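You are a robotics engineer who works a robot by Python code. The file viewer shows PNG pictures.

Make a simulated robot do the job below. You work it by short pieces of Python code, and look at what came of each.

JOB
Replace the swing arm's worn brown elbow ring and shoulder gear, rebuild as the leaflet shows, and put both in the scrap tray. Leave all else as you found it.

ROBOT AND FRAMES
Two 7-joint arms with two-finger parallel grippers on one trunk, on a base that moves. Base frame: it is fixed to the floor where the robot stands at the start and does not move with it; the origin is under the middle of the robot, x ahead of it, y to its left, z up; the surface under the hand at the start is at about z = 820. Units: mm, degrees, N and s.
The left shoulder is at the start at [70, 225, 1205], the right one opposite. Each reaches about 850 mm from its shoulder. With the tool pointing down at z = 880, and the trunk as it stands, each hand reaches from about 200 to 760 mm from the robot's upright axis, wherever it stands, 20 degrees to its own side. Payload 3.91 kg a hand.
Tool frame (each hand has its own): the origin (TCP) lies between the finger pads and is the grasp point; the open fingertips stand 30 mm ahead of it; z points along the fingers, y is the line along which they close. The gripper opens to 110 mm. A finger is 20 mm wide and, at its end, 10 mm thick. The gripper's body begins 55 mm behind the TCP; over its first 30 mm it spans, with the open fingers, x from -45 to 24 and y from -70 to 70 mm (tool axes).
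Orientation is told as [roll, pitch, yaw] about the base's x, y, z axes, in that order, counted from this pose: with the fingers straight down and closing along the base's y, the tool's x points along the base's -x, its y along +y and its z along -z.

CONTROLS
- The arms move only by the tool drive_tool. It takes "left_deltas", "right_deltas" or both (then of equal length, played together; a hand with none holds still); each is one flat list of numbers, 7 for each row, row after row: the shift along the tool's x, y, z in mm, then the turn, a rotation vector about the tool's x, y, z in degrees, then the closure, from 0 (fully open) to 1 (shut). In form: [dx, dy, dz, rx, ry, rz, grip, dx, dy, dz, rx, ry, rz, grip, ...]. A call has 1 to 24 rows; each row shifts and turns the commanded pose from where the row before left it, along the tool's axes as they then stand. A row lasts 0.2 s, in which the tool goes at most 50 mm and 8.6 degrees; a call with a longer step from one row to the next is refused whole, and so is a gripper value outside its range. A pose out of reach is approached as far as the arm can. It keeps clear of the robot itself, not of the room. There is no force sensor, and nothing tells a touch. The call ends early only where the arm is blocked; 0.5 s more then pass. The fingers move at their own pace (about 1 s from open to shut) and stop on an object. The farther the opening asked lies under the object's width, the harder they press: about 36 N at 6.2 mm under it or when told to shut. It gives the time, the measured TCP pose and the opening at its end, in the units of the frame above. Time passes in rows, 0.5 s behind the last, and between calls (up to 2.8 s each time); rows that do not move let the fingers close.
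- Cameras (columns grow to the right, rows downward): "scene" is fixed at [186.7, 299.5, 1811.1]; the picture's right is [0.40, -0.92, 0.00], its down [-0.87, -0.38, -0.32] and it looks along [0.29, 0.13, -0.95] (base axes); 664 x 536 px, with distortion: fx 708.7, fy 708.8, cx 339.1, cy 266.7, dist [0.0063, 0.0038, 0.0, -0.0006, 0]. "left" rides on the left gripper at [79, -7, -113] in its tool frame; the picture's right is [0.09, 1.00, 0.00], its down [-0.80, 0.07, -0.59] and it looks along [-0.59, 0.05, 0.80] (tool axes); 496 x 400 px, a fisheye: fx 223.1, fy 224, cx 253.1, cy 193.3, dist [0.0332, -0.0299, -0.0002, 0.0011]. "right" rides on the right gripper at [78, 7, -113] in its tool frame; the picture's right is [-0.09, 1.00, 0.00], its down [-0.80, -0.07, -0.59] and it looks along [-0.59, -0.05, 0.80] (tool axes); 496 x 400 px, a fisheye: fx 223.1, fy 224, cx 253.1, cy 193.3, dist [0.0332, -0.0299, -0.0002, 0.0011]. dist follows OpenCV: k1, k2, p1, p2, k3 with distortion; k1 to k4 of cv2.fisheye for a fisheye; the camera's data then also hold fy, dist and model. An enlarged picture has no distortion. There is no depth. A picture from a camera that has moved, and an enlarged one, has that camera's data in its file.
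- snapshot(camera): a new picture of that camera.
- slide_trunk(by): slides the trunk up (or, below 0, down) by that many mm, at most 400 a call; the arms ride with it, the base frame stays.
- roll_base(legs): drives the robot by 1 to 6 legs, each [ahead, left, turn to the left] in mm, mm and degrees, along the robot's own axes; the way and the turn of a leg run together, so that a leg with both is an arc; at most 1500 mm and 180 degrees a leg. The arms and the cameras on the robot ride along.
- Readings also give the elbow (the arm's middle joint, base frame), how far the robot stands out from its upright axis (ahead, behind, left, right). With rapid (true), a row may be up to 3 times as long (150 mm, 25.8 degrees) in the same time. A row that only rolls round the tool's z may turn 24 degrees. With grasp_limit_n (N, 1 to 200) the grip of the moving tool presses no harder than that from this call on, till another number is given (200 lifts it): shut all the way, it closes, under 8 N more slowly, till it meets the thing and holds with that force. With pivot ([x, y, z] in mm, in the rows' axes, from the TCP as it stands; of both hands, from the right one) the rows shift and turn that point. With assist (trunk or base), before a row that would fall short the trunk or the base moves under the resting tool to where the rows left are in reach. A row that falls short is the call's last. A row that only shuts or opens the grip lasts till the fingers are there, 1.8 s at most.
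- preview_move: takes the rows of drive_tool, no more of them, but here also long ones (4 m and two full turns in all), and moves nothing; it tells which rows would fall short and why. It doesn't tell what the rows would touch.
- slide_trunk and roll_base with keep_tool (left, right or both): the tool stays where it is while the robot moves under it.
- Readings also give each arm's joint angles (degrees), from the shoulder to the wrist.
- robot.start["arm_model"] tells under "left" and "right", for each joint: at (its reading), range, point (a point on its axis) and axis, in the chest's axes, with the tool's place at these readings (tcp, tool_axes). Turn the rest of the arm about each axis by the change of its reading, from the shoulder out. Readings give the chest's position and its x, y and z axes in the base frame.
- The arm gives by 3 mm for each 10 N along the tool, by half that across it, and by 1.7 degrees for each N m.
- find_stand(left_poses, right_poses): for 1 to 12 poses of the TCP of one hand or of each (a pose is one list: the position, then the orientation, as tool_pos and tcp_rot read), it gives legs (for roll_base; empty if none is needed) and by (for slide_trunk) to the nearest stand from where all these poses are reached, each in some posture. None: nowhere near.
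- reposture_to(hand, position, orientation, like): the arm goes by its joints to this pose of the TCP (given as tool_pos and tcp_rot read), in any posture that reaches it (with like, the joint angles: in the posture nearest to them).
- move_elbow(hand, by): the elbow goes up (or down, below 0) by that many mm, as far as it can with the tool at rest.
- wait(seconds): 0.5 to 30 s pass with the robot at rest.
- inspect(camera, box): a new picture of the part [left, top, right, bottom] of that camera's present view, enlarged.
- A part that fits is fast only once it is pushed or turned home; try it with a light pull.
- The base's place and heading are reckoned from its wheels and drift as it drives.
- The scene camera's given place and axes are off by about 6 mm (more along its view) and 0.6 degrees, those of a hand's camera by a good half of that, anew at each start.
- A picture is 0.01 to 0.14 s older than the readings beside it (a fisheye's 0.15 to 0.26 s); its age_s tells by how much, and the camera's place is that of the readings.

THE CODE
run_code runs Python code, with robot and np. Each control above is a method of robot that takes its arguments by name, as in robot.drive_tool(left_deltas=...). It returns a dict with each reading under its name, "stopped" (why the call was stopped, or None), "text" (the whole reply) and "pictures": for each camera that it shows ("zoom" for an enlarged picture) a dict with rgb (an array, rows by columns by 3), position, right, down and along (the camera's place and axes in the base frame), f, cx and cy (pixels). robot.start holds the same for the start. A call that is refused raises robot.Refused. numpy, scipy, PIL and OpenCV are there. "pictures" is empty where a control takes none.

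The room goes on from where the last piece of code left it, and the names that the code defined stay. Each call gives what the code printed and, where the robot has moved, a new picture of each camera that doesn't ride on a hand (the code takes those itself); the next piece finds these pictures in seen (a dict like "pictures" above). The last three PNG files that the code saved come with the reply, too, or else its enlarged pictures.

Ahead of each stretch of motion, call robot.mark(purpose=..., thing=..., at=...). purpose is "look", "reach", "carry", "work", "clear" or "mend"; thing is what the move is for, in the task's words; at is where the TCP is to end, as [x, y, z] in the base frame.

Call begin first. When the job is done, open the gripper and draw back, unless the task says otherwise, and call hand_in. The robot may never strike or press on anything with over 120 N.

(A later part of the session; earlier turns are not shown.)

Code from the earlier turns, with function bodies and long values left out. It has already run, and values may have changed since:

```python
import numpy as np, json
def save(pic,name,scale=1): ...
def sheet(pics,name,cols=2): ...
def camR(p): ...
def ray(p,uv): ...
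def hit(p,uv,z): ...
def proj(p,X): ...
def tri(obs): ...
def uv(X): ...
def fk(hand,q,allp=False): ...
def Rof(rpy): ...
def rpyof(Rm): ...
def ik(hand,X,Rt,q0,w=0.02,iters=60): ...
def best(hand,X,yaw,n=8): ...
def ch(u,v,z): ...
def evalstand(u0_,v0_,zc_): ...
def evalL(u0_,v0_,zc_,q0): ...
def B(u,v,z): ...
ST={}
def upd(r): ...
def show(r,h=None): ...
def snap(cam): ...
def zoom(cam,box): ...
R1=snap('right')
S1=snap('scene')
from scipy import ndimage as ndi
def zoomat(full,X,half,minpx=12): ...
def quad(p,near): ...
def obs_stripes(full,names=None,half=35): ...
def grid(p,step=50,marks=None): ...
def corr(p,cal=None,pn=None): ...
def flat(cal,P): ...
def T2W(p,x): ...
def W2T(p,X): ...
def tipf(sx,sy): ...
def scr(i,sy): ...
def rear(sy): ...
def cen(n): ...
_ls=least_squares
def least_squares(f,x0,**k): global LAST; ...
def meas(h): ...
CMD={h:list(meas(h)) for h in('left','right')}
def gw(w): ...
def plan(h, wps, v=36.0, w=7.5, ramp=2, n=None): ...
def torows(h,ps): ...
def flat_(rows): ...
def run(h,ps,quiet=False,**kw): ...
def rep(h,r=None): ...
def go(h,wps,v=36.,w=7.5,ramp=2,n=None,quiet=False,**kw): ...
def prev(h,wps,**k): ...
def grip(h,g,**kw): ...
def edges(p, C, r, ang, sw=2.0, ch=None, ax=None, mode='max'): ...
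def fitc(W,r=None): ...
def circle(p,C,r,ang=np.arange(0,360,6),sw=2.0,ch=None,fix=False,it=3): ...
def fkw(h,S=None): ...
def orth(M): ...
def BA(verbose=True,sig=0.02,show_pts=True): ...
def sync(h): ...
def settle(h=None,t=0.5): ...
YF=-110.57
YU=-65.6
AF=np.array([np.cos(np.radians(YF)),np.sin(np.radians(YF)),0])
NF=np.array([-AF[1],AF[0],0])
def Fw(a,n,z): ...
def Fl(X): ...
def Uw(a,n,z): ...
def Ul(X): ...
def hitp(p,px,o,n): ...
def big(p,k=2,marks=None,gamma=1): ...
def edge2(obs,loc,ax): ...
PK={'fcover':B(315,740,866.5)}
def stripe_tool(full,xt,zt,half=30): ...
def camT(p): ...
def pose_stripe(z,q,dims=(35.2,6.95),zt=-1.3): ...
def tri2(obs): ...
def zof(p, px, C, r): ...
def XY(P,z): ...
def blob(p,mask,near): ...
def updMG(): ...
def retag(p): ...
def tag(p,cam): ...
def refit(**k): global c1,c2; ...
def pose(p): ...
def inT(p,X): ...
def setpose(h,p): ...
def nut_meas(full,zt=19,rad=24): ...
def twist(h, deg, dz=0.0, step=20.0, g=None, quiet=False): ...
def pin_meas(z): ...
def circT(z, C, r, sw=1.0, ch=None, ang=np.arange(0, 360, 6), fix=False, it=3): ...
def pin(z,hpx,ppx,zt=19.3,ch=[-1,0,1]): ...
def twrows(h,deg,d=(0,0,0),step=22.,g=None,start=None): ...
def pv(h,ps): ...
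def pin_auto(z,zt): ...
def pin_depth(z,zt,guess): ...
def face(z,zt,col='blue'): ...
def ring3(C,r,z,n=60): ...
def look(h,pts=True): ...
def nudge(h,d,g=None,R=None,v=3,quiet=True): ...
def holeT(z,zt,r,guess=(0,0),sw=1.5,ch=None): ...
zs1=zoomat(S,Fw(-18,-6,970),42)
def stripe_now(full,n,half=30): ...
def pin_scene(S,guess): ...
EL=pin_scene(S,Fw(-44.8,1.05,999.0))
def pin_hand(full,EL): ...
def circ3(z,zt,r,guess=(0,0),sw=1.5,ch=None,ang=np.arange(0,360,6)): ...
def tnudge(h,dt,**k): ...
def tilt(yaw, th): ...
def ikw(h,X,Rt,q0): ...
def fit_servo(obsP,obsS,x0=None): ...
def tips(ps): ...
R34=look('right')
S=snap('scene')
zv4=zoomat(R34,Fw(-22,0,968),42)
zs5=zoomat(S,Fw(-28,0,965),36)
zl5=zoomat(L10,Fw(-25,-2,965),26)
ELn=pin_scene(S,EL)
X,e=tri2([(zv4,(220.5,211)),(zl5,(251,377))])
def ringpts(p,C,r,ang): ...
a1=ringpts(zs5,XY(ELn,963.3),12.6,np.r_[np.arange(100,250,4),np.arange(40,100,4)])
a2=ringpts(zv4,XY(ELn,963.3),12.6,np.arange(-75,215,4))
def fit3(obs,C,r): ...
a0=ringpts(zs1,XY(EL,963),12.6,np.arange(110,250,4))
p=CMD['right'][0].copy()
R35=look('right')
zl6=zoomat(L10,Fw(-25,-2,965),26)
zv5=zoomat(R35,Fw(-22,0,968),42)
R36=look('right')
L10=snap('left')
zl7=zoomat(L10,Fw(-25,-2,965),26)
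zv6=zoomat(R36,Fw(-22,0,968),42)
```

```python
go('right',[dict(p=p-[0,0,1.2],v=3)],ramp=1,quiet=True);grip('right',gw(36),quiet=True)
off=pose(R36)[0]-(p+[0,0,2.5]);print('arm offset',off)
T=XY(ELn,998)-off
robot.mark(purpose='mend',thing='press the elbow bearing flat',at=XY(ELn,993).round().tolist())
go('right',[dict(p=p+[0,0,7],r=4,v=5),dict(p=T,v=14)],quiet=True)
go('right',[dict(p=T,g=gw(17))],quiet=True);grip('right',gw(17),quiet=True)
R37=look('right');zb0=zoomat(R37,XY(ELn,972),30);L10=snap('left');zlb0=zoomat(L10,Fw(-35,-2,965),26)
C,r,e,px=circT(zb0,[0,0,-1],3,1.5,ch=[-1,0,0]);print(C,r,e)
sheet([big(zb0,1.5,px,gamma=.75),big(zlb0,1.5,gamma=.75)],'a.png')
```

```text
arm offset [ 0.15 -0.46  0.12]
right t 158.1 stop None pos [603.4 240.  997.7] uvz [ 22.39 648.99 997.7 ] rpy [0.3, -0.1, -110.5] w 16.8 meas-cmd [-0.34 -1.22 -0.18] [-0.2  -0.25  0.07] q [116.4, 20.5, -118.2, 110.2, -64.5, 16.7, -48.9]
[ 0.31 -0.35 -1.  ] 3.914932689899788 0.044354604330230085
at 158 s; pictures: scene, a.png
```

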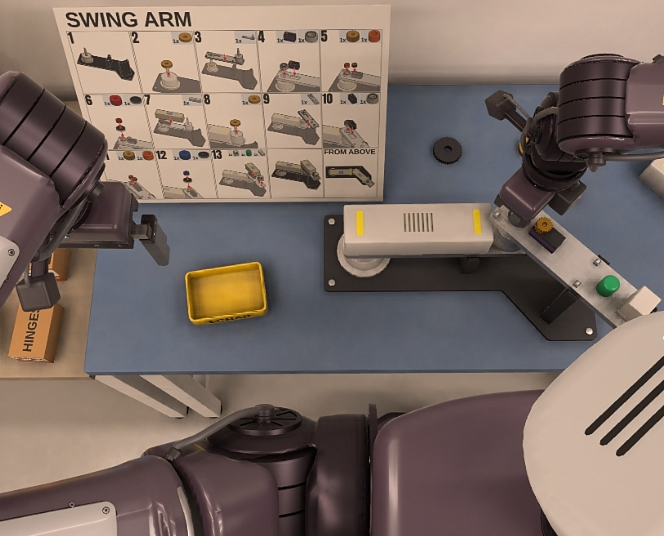

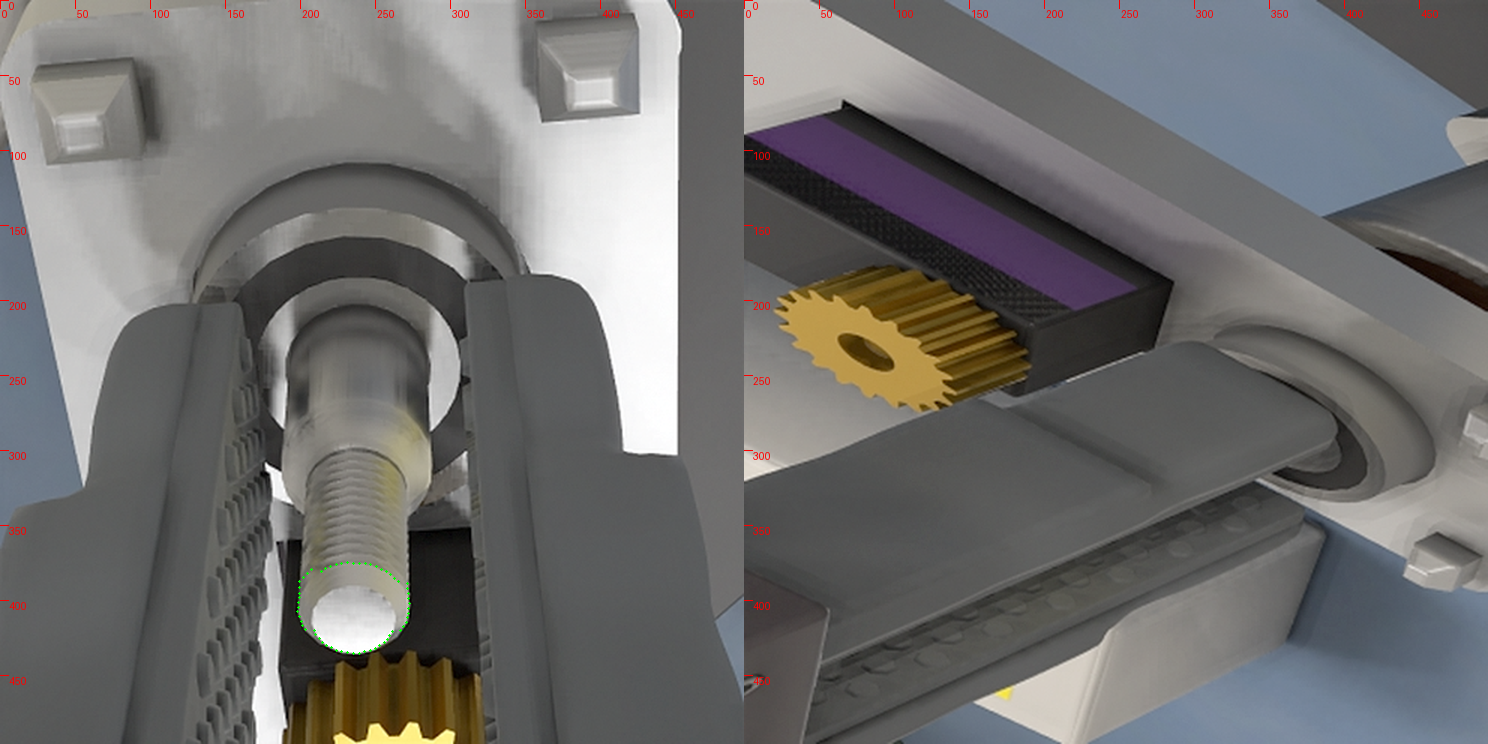

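```python
p=CMD['right'][0].copy()
go('right',[dict(p=p-[0,0,10],v=2)],ramp=1)
T=Fw(42,0.3,975)-off
robot.mark(purpose='reach',thing='forearm plate',at=T.round().tolist())
wp=[dict(p=p+[0,0,5],r=4,v=7),dict(p=p+[0,0,42],r=16,v=18,g=gw(45)),dict(p=XY(T,1040),r=25,g=gw(72)),dict(p=T+[0,0,.5],v=16)]
ps=plan('right',wp);tips(ps);run('right',ps)
R38=look('right');S=snap('scene');L10=snap('left')
zs5=zoomat(S,Fw(-28,0,965),36);zl5=zoomat(L10,Fw(-25,-2,965),26);zv7=zoomat(R38,Fw(-10,0,960),70)
print(Fl(pose(R38)[0]),rpyof(pose(R38)[1]))
sheet([big(zv7,2,gamma=.75),big(zl5,2,gamma=.75)],'a.png');save(big(zs5,2,gamma=.75),'b.png')
```

```text
right t 159.6 stop None pos [605.2 240.9 994. ] uvz [ 22.29 651.   994.  ] rpy [0.1, 0.1, -110.5] w 16.8 meas-cmd [ 1.46 -0.32  6.12] [ 0.06 -0.13  0.07] q [115.7, 20.5, -118.6, 109.9, -64.1, 16.1, -49.2]
[-45.   1. 990.] lowest 960.0 a -55.0 -35.0 n -18.0 19.0
[-45.   1. 994.] lowest 964.0 a -55.0 -35.0 n -18.0 19.0
[ -45.    1. 1001.] lowest 971.0 a -55.0 -35.0 n -18.0 19.0
[ -45.    1. 1013.] lowest 983.0 a -55.0 -35.0 n -22.0 23.0
[ -45.    1. 1030.] lowest 1000.0 a -55.0 -35.0 n -28.0 29.0
[ -26.    1. 1040.] lowest 1010.0 a -36.0 -16.0 n -35.0 36.0
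[   7.    0. 1040.] lowest 1010.0 a -3.0 17.0 n -40.0 41.0
[  36.    0. 1033.] lowest 1003.0 a 26.0 46.0 n -46.0 46.0
[  41.    0. 1020.] lowest 990.0 a 31.0 51.0 n -46.0 46.0
[  42.    0. 1005.] lowest 975.0 a 32.0 52.0 n -46.0 46.0
[ 42.   0. 990.] lowest 960.0 a 32.0 52.0 n -46.0 46.0
[ 42.   0. 979.] lowest 949.0 a 32.0 52.0 n -46.0 46.0
[ 42.   0. 975.] lowest 945.0 a 32.0 52.0 n -46.0 46.0
right t 162.5 stop None pos [573.1 159.  974.9] uvz [ 84.41 588.72 974.9 ] rpy [0.1, -0.2, -110.5] w 72.4 meas-cmd [ 0.59 -0.97 -0.48] [-0.22 -0.02  0.07] q [117.1, 33.4, -122.5, 126.8, -63.7, 8.3, -47.3]
right t 163.0 stop None pos [573.  158.8 975.2] uvz [ 84.56 588.55 975.2 ] rpy [0.1, -0.2, -110.5] w 72.4 meas-cmd [ 0.49 -1.17 -0.18] [-0.22 -0.02  0.07] q [117.1, 33.5, -122.5, 126.9, -63.7, 8.3, -47.3]
[ 42.05   0.34 975.21] [   0.05   -0.2  -110.54]
at 163 s; pictures: scene, a.png, b.png
```

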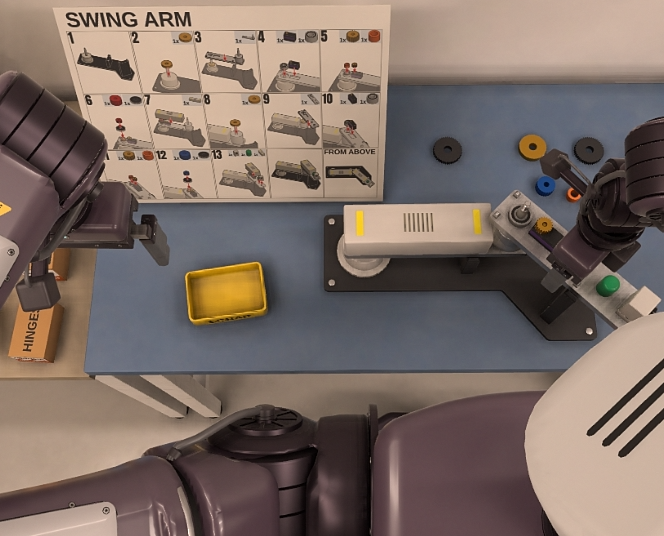

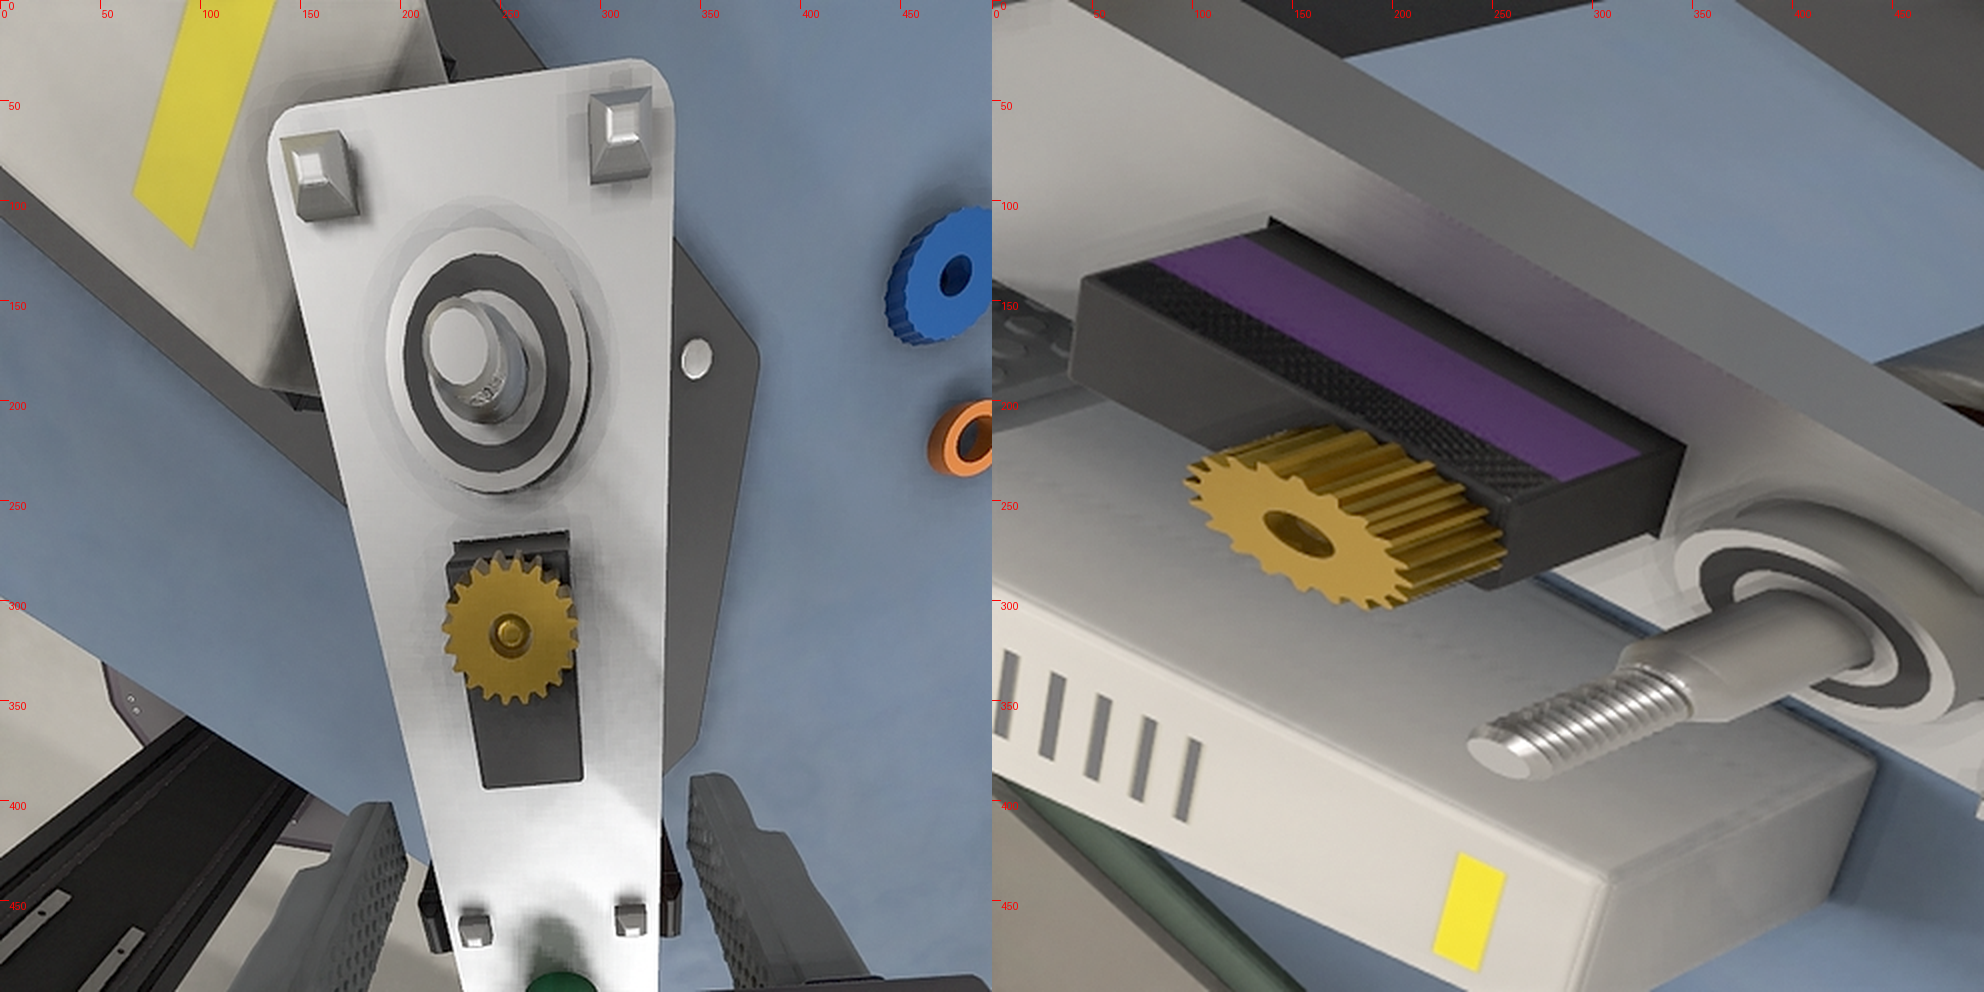

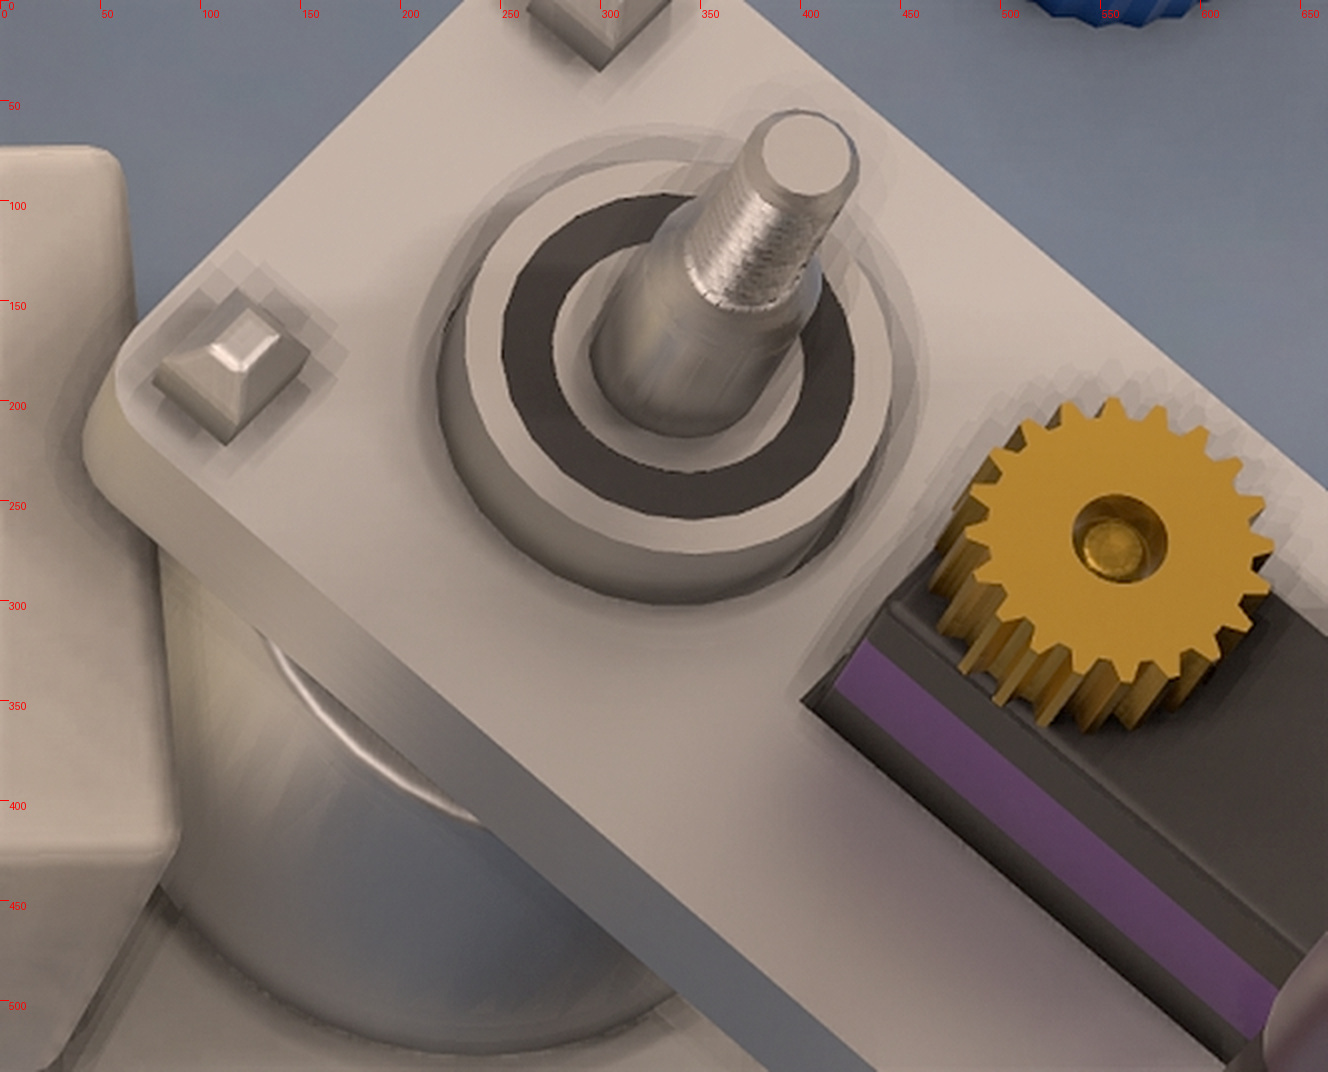

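```python
def line_edge(z,cam,P0,P1,sw=1.5,n=25,ch=None):
    # subpixel points of a level straight edge near P0-P1 (coordinates of cam)
    im=ndi.gaussian_filter(z['rgb'].astype(float),(0.7,0.7,0));P0=np.array(P0,float);P1=np.array(P1,float);t=(P1-P0)/np.linalg.norm(P1-P0);nn=np.array([-t[1],t[0],0]);out=[];H,W=im.shape[:2]
    ss=np.linspace(-sw,sw,61)
    for s in np.linspace(0,1,n):
        Pp=P0+s*(P1-P0)+ss[:,None]*nn;px=proj(cam,Pp)
        if px.min()<1 or px[:,0].max()>W-2 or px[:,1].max()>H-2: continue
        v=np.stack([ndi.map_coordinates(im[...,j],[px[:,1],px[:,0]],order=1) for j in range(3)],1)
        g=np.linalg.norm(np.gradient(v,axis=0),axis=1) if ch is None else np.gradient(v@np.array(ch,float));g=ndi.gaussian_filter1d(g,1.5);i=np.argmax(g[2:-2])+2
        out.append(Pp[i])
    return np.array(out)
def plate_T(z,zt=19.7):
    c=camT(z);o=[]
    for s in(-1,1):
        W=line_edge(z,c,[10,s*28,zt],[85,s*28,zt],2.5);k=_ls(lambda k:W[:,1]-k[0]-k[1]*W[:,0],[s*28,0],loss='cauchy',f_scale=.1).x;o.append(k)
    o=np.array(o);return dict(y0=o[:,0].mean().round(2),yaw=np.degrees(o[:,1].mean()).round(2),width=(o[1,0]-o[0,0]+45*(o[1,1]-o[0,1])).round(2),taper=np.degrees(o[1,1]-o[0,1]).round(2))
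def bearing_T(full,zt=12.2,g=(87,0)):
    z=zoomat(full,T2W(full,[g[0],g[1],zt]),20);C,r,e,px=circ3(z,zt,12.43,g,ch=[1,1,1]);return C,r,e,z,px
pl=plate_T(zv7);print(pl,bearing_T(R38)[:3])
tnudge('right',[0,pl['y0'],0],g=gw(64));grip('right',1.0)
R39=look('right');zv8=zoomat(R39,Fw(-10,0,960),70);print(plate_T(zv8));bT0=bearing_T(R39);print(bT0[:3])
FApose=pose(R39);FAcmd=[a.copy() for a in CMD['right']]
zp=zoomat(R39,ELn,14);Cp=circT(zp,W2T(zp,ELn),3,1.2,ch=[-1,0,0]);print('pin in tool',Cp[:3])
robot.mark(purpose='work',thing='lift the forearm off the elbow pin',at=(T+[0,0,70]).round().tolist())
go('right',[dict(p=CMD['right'][0]+[0,0,14])],v=3,ramp=1)
R40=look('right');zv9=zoomat(R40,T2W(R40,[52,0,15]),70);print(plate_T(zv9),bearing_T(R40)[:3])
L10=snap('left');zl8=zoomat(L10,Fw(-25,-2,965),45)
sheet([big(zv9,2,gamma=.75),big(zl8,2,gamma=.75)],'a.png')
```

```text
{'y0': np.float64(0.41), 'yaw': np.float64(0.24), 'width': np.float64(55.98), 'taper': np.float64(0.13)} (array([87.14,  0.53, 11.71]), np.float64(12.479750399911339), np.float64(0.029777070903830527))
right t 165.1 stop None pos [571.6 158.5 975.5] uvz [ 84.27 587.15 975.5 ] rpy [0.0, -0.2, -110.4] w 55.5 meas-cmd [-1.29 -1.32  0.12] [-0.19  0.07  0.17] q [117.1, 33.6, -122.5, 126.9, -63.7, 8.2, -47.5]
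right t 165.6 stop None pos [571.6 158.5 975.5] uvz [ 84.27 587.15 975.5 ] rpy [0.0, -0.2, -110.4] w 55.5 meas-cmd [-1.29 -1.32  0.12] [-0.19  0.07  0.17] q [117.1, 33.6, -122.5, 126.9, -63.7, 8.2, -47.5]
{'y0': np.float64(-0.18), 'yaw': np.float64(0.28), 'width': np.float64(56.2), 'taper': np.float64(0.24)}
(array([87.15,  0.03, 10.95]), np.float64(12.55879532143377), np.float64(0.029336436349161055))
pin in tool (array([ 87.32,   0.17, -24.16]), np.float64(3.421761783709522), np.float64(0.11430400212909753))
right t 167.2 stop None pos [573.2 159.5 986.3] uvz [ 84.   589.02 986.3 ] rpy [0.0, -0.2, -110.4] w 55.5 meas-cmd [ 0.31 -0.32 -3.08] [-0.19  0.07  0.17] q [118.5, 34.2, -121.4, 127.4, -64.8, 10.1, -47.4]
right t 167.7 stop None pos [573.1 159.6 986.3] uvz [ 83.86 588.97 986.3 ] rpy [0.0, -0.2, -110.5] w 55.5 meas-cmd [ 0.21 -0.22 -3.08] [-0.19  0.07  0.07] q [118.5, 34.2, -121.3, 127.4, -64.8, 10.1, -47.3]
{'y0': np.float64(-0.19), 'yaw': np.float64(0.29), 'width': np.float64(56.22), 'taper': np.float64(0.22)} (array([87.14,  0.04, 10.93]), np.float64(12.561067365631091), np.float64(0.030898860231761915))
at 168 s; pictures: scene, a.png
```

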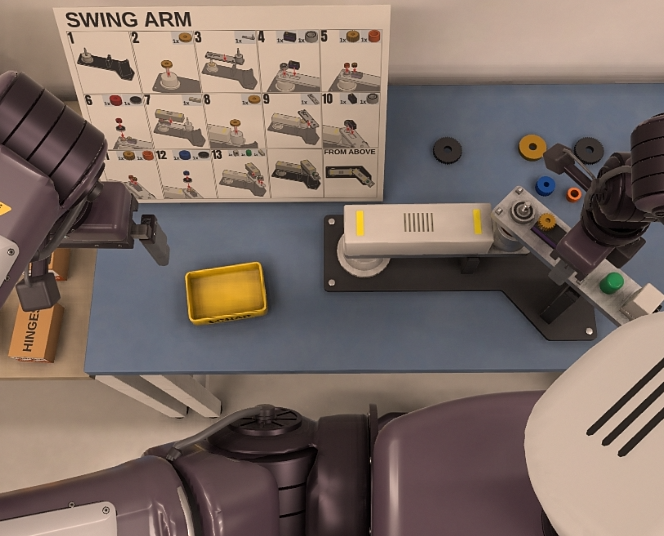

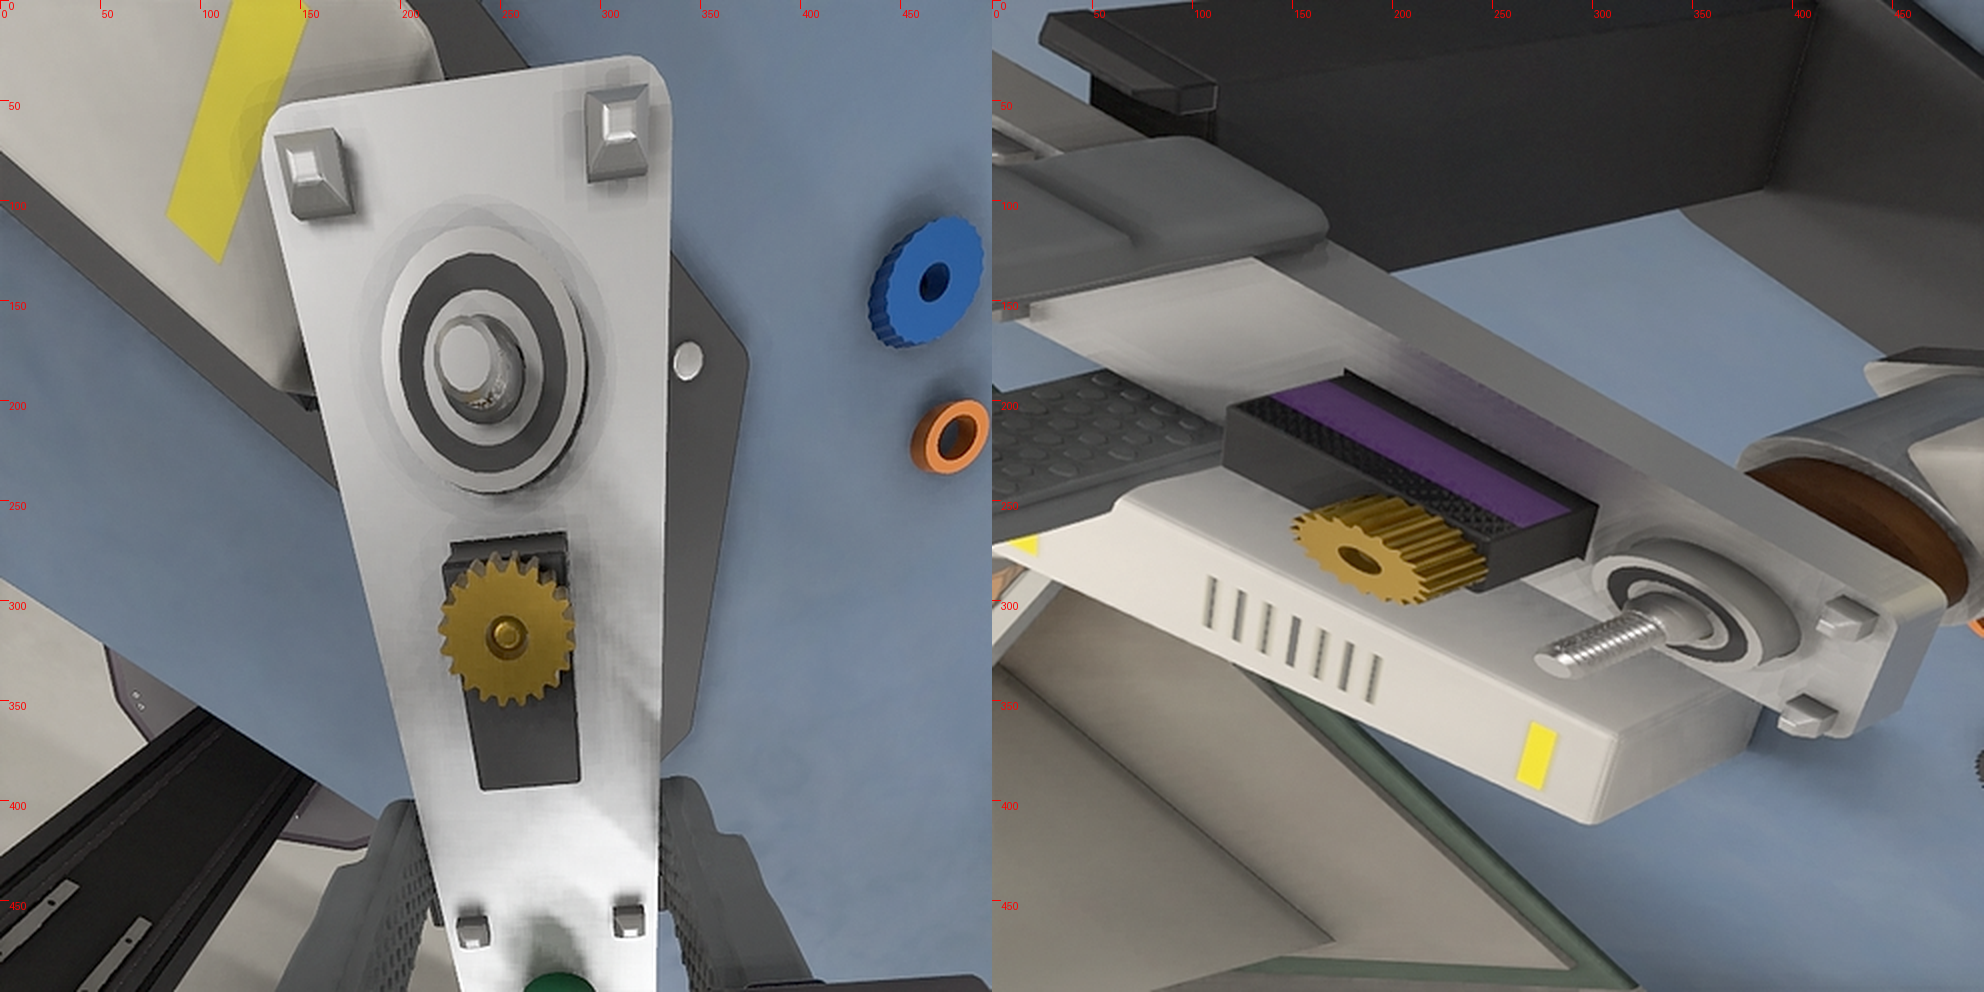

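```python
go('right',[dict(p=CMD['right'][0]+[0,0,56])],v=7)
R41=look('right');zv10=zoomat(R41,T2W(R41,[80,0,15]),35);print(plate_T(zoomat(R41,T2W(R41,[52,0,15]),70)),bearing_T(R41)[:3])
FAup=pose(R41);print('up - seated',FAup[0]-FApose[0],rpyof(FAup[1]),rpyof(FApose[1]))
CMD['right'][0]=FAup[0].copy();p0=CMD['right'][0].copy()
PK['fore']=B(260,643,850.6);pk=PK['fore']
robot.mark(purpose='carry',thing='forearm',at=pk.round().tolist())
wp=[dict(p=XY(p0,1046)+0.75*(XY(pk,0)-XY(p0,0)),r=50,v=24),dict(p=XY(pk,960),r=30,v=24),dict(p=XY(pk,875),v=22,r=5),dict(p=XY(pk,858),v=9),dict(p=pk+[0,0,-.5],v=3)]
ps=plan('right',wp,ramp=3);pv('right',ps);print(np.array([Fl(p) for p,_,_ in ps]).round(0))
save(big(zv10,2,gamma=.75),'a.png')
```

```text
right t 170.3 stop None pos [ 574.   158.7 1045. ] uvz [  85.05  589.43 1045.  ] rpy [0.0, -0.4, -110.8] w 55.5 meas-cmd [ 1.11 -1.12 -0.38] [-0.37  0.14 -0.23] q [125.2, 36.5, -115.7, 128.7, -70.0, 19.5, -46.7]
right t 170.8 stop None pos [ 574.1  158.6 1045.1] uvz [  85.18  589.48 1045.1 ] rpy [0.0, -0.4, -110.8] w 55.5 meas-cmd [ 1.21 -1.22 -0.28] [-0.37  0.14 -0.23] q [125.2, 36.5, -115.7, 128.7, -70.0, 19.5, -46.7]
{'y0': np.float64(-0.17), 'yaw': np.float64(0.27), 'width': np.float64(56.24), 'taper': np.float64(0.14)} (array([86.78,  0.06, 10.98]), np.float64(12.555889653889398), np.float64(0.025453998010623202))
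up - seated [ 0.88  0.23 70.57] [  -0.03   -0.33 -110.8 ] [  -0.     -0.22 -110.48]
every row is in reach
[[  44.    4. 1046.]
 [  50.   15. 1046.]
 [  59.   32. 1046.]
 [  71.   53. 1046.]
 [  82.   74. 1046.]
 [  93.   95. 1044.]
 [ 104.  115. 1036.]
 [ 113.  131. 1021.]
 [ 120.  143. 1002.]
 [ 125.  152.  981.]
 [ 129.  159.  958.]
 [ 130.  162.  937.]
 [ 130.  162.  915.]
 [ 130.  162.  893.]
 [ 130.  162.  875.]
 [ 130.  162.  866.]
 [ 130.  162.  858.]
 [ 130.  162.  855.]
 [ 130.  162.  852.]
 [ 130.  162.  851.]
 [ 130.  162.  850.]]
at 171 s; pictures: scene, a.png
```

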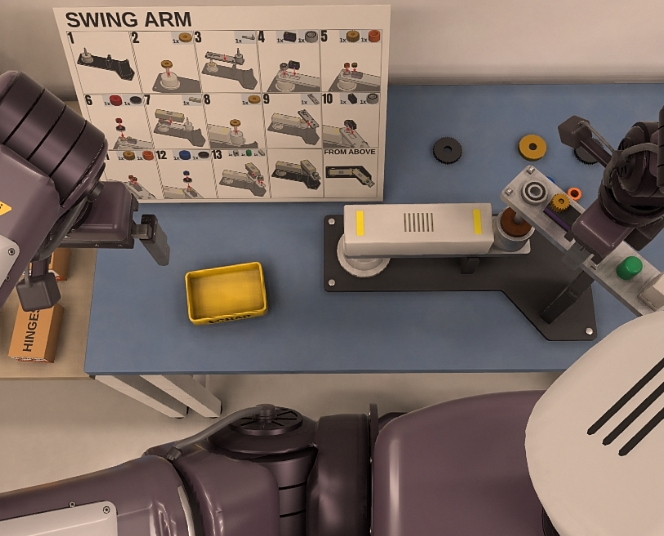

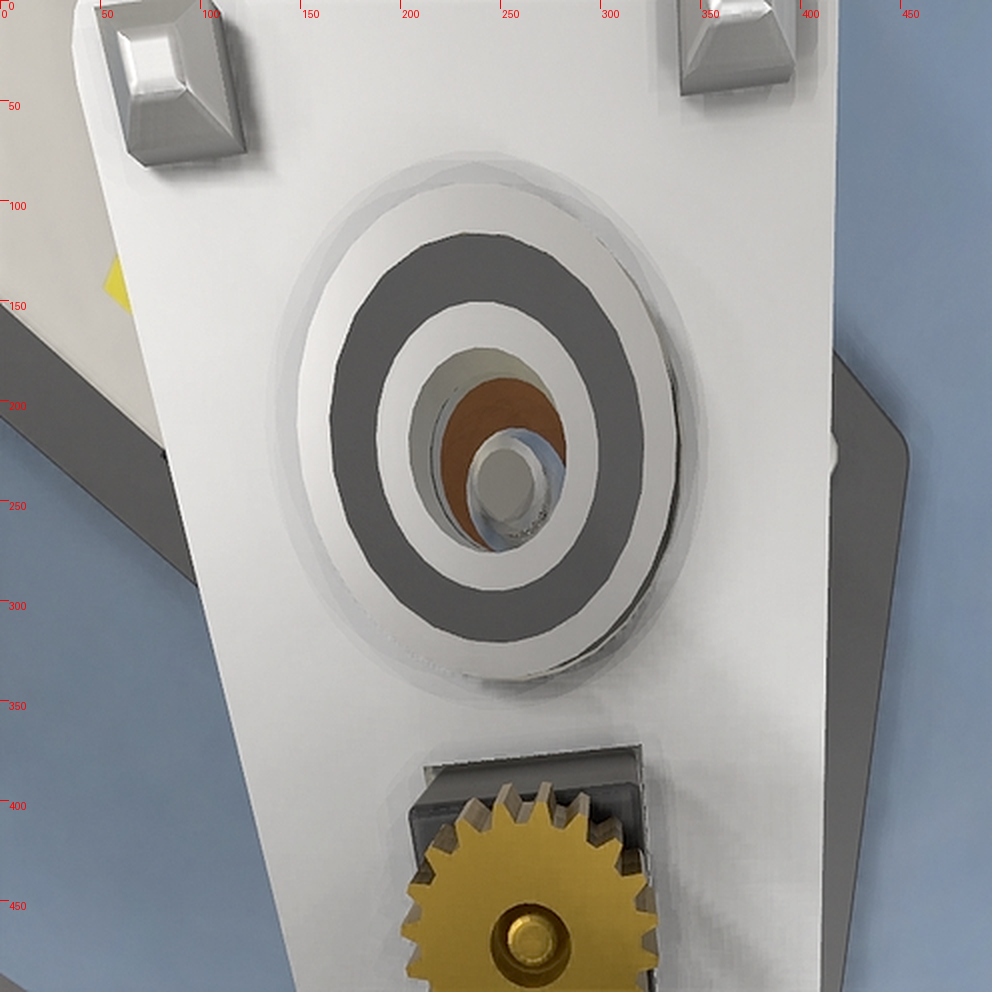

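```python
run('right',ps);R42=look('right');print(plate_T(zoomat(R42,T2W(R42,[52,0,15]),70)),bearing_T(R42)[:3],pose(R42)[0],rpyof(pose(R42)[1]))
save(big(R42,2),'a.png')
```

```text
right t 175.5 stop None pos [692.1  19.  850.4] uvz [260.41 641.52 850.4 ] rpy [0.1, -0.4, -110.8] w 55.5 meas-cmd [-1.19 -0.97  0.3 ] [-0.41  0.05 -0.23] q [94.1, 59.4, -122.5, 106.1, -61.7, -5.9, -91.2]
right t 176.0 stop None pos [692.   19.  850.4] uvz [260.37 641.43 850.4 ] rpy [0.0, -0.4, -110.8] w 55.5 meas-cmd [-1.29 -0.97  0.3 ] [-0.37  0.14 -0.23] q [94.1, 59.4, -122.5, 106.1, -61.6, -5.8, -91.3]
{'y0': np.float64(-0.19), 'yaw': np.float64(0.27), 'width': np.float64(56.26), 'taper': np.float64(0.1)} (array([86.81,  0.04, 11.03]), np.float64(12.550716336236304), np.float64(0.026402017549046697)) [692.54  19.06 850.37] [   0.04   -0.32 -110.8 ]
at 176 s; pictures: scene, a.png
```

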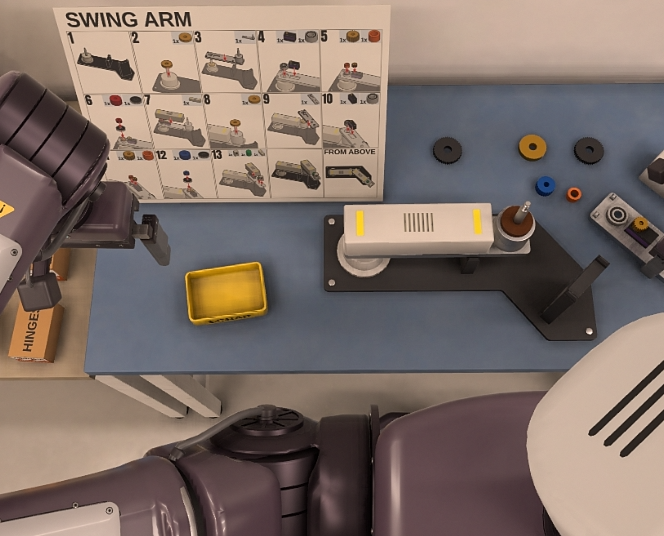

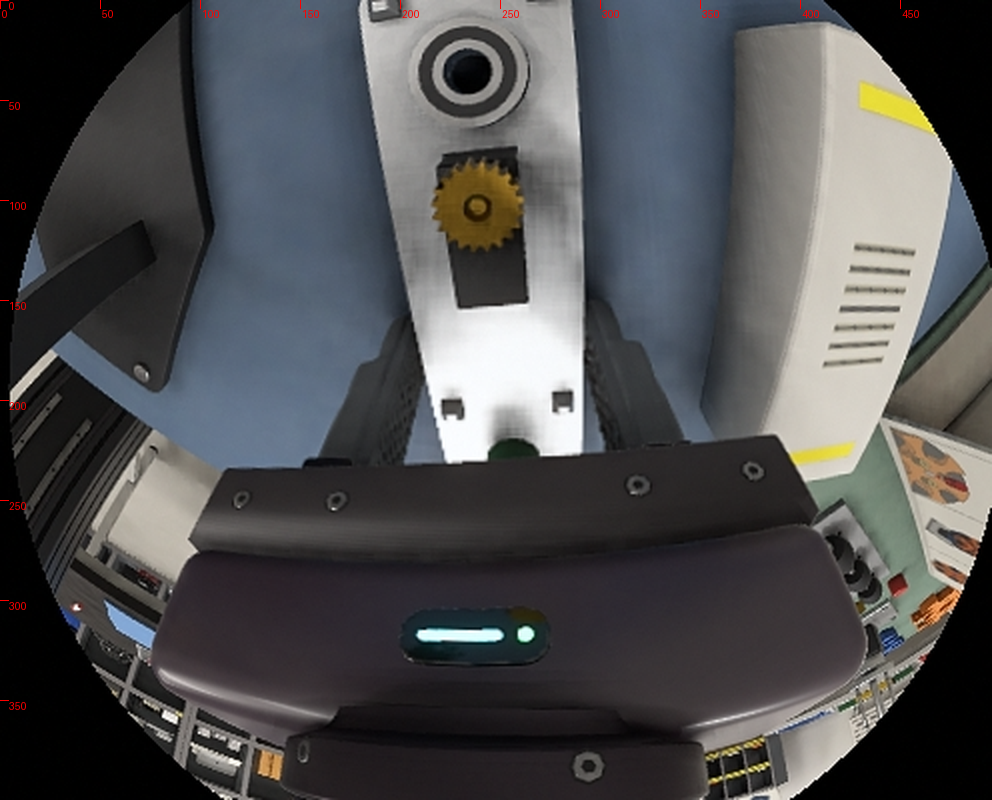

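```python
robot.mark(purpose='clear',thing='forearm',at=pk.round().tolist())
PK['fore_cmd']=[a.copy() for a in CMD['right']]
grip('right',gw(72),quiet=True);R43=look('right');print(plate_T(zoomat(R43,T2W(R43,[52,0,15]),70)),bearing_T(R43)[:3])
S=snap('scene');ELn=pin_scene(S,ELn);print('pin in upper frame',Ul(ELn))
X,e=tri2([(S1,(53.5,8.5)),(R1,(968/2,497/2))]);print('leaflet top left',uv(X),e);LT=X
zw=zoomat(S,XY(ELn,960),50);save(big(zw,2,gamma=.75),'a.png')
C,r,e,px=circle(zw,XY(ELn,943),21,sw=2,ang=np.arange(60,300,5));print('worn ring',Ul(C),r,e)
qL=np.array(ST['left_joint angles']);A=np.array(ST['chest axes']).T
def fkW(h,q): x,Rm,P,_=fk(h,q,True);c=np.array(ST['chest position']);return c+A@x,A@Rm,c+P@A.T
for tgt in(XY(ELn,1075),Uw(60,-25,1090)):
    q,e,mg,el=ikw('left',tgt,Rof([0,0,YU]),[112,29,-116,107,-70,14,75]);print(q.round(0),e,mg)
    for s in np.linspace(0,1,9):
        x,Rm,P=fkW('left',qL+s*(q-qL));print(uv(x).round(0),rpyof(Rm).round(0),'elbow',uv(P[3]).round(0))
```

```text
right t 177.2 stop None pos [691.8  18.8 848.9] uvz [260.47 641.17 848.9 ] rpy [0.0, -0.4, -110.8] w 71.5 meas-cmd [-1.49 -1.17 -1.2 ] [-0.37  0.14 -0.23] q [94.0, 59.3, -122.5, 106.0, -61.5, -5.8, -91.3]
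{'y0': np.float64(-0.01), 'yaw': np.float64(0.26), 'width': np.float64(56.6), 'taper': np.float64(0.1)} (array([86.45,  0.24, 10.22]), np.float64(12.63453142318447), np.float64(0.027869846698814982))
pin [603.99 240.55 999.  ] [-44.88   1.17 999.  ] 2.96 0.012
pin in upper frame [131.3    1.48 999.  ]
leaflet top left [-569.14  873.27 1085.98] [2.19 2.19]
worn ring [130.87   1.73 943.  ] 20.944644610136592 0.03948077457634369
[ 124.    1. -112.   95.  -66.   32.   95.] 1.874244121102082e-13 17.919408825590168
[-449.  528. 1162.] [-0.  0. 23.] elbow [-484.  233. 1446.]
[-422.  560. 1130.] [-18.  -7.  22.] elbow [-535.  238. 1367.]
[-365.  602. 1107.] [-32. -12.  17.] elbow [-560.  280. 1293.]
[-284.  639. 1101.] [-41. -17.   8.] elbow [-559.  350. 1243.]
[-189.  659. 1107.] [-44. -22.  -5.] elbow [-531.  431. 1227.]
[ -99.  657. 1114.] [-39. -25. -21.] elbow [-481.  506. 1248.]
[ -27.  643. 1109.] [-28. -22. -39.] elbow [-412.  556. 1297.]
[  13.  634. 1091.] [-15. -14. -55.] elbow [-332.  572. 1358.]
[  22.  650. 1075.] [  0.   0. -66.] elbow [-247.  551. 1415.]
[ 128.   15. -111.  111.  -67.   31.   96.] 2.7741511561922993e-13 17.146380778187208
[-449.  528. 1162.] [-0.  0. 23.] elbow [-484.  233. 1446.]
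[-422.  551. 1131.] [-16.  -6.  21.] elbow [-531.  232. 1373.]
[-367.  585. 1110.] [-28. -12.  15.] elbow [-557.  265. 1304.]
[-292.  615. 1106.] [-37. -18.   6.] elbow [-562.  325. 1257.]
[-209.  630. 1113.] [-38. -23.  -7.] elbow [-546.  399. 1240.]
[-132.  628. 1121.] [-34. -26. -24.] elbow [-510.  470. 1258.]
[ -74.  615. 1118.] [-24. -23. -41.] elbow [-458.  522. 1304.]
[ -45.  608. 1104.] [-12. -14. -56.] elbow [-393.  545. 1367.]
[ -49.  622. 1090.] [  0.   0. -66.] elbow [-320.  535. 1430.]
at 177 s; pictures: scene, a.png
```

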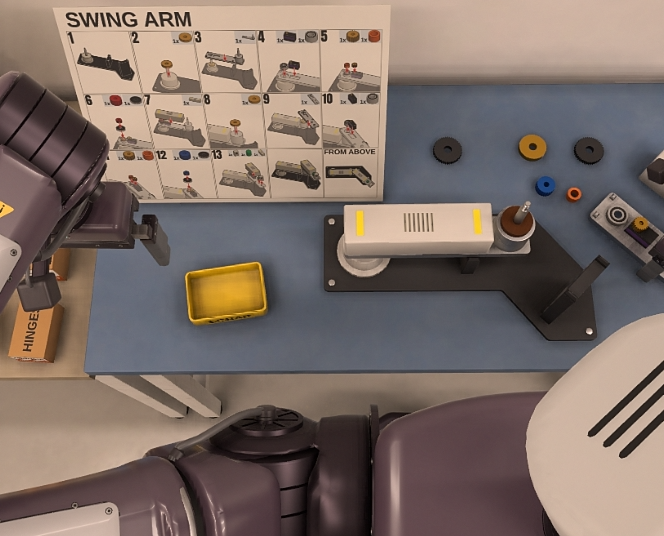

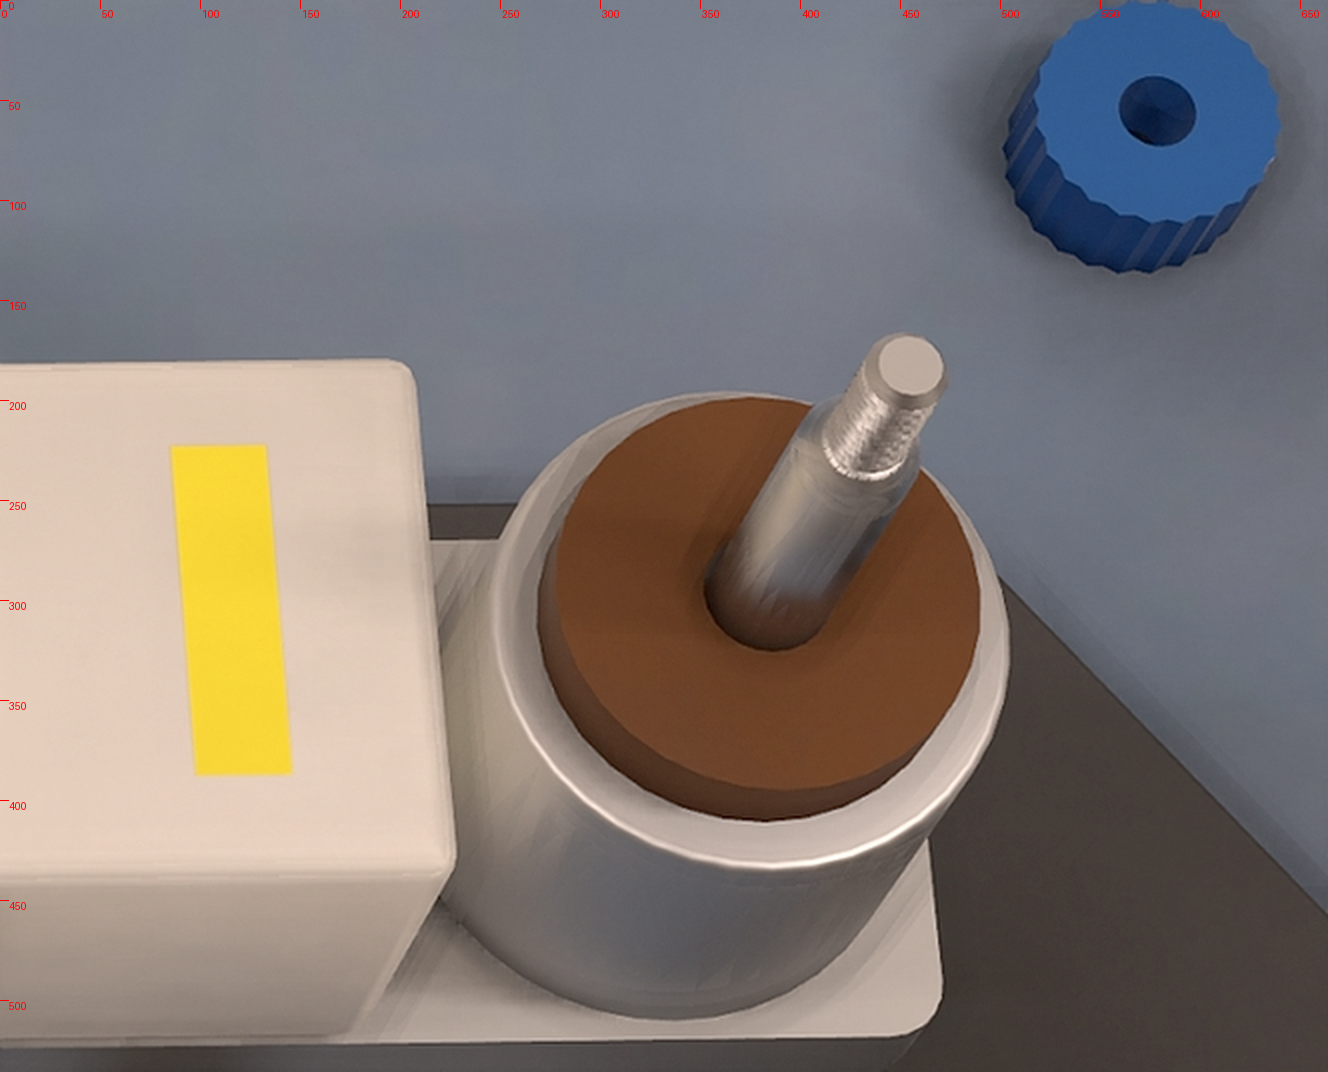

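```python
setpose('right',R43)
robot.mark(purpose='clear',thing='forearm',at=XY(pk,920).round().tolist())
go('right',[dict(p=CMD['right'][0]+[0,0,72],yaw=YF)],v=22)
robot.mark(purpose='reach',thing='worn brown elbow ring',at=XY(ELn,965.5).round().tolist())
q,e,mg,el=ikw('left',XY(ELn,1065),Rof([0,0,YU]),[112,29,-116,107,-70,14,75])
r=robot.reposture_to(hand='left',position=XY(ELn,1065).round(1).tolist(),orientation=[0,0,YU],like=q.round(1).tolist());upd(r);sync('left');rep('left',r)
L11=look('left');S=snap('scene');save(big(L11,2),'a.png')
```

```text
right t 178.7 stop None pos [691.1  16.9 923.1] uvz [261.93 639.76 923.1 ] rpy [-0.3, 0.2, -110.3] w 71.5 meas-cmd [-1.29 -1.41  1.49] [0.29 0.21 0.27] q [102.1, 64.1, -117.8, 112.2, -72.1, -1.2, -89.9]
left t 184.3 stop None pos [ 604.   240.1 1065.6] uvz [  22.54  649.58 1065.6 ] rpy [0.0, 0.0, -65.5] w 110.2 meas-cmd [0. 0. 0.] [0. 0. 0.] q [120.6, 1.6, -109.1, 94.9, -69.1, 28.7, 94.8]
left t 184.8 stop None pos [ 604.3  239.8 1065.4] uvz [  22.93  649.73 1065.4 ] rpy [-0.1, 0.1, -65.5] w 110.2 meas-cmd [ 0.3 -0.3 -0.2] [0.05 0.13 0.  ] q [120.6, 1.6, -109.2, 94.8, -69.1, 28.8, 94.8]
at 185 s; pictures: scene, a.png
```

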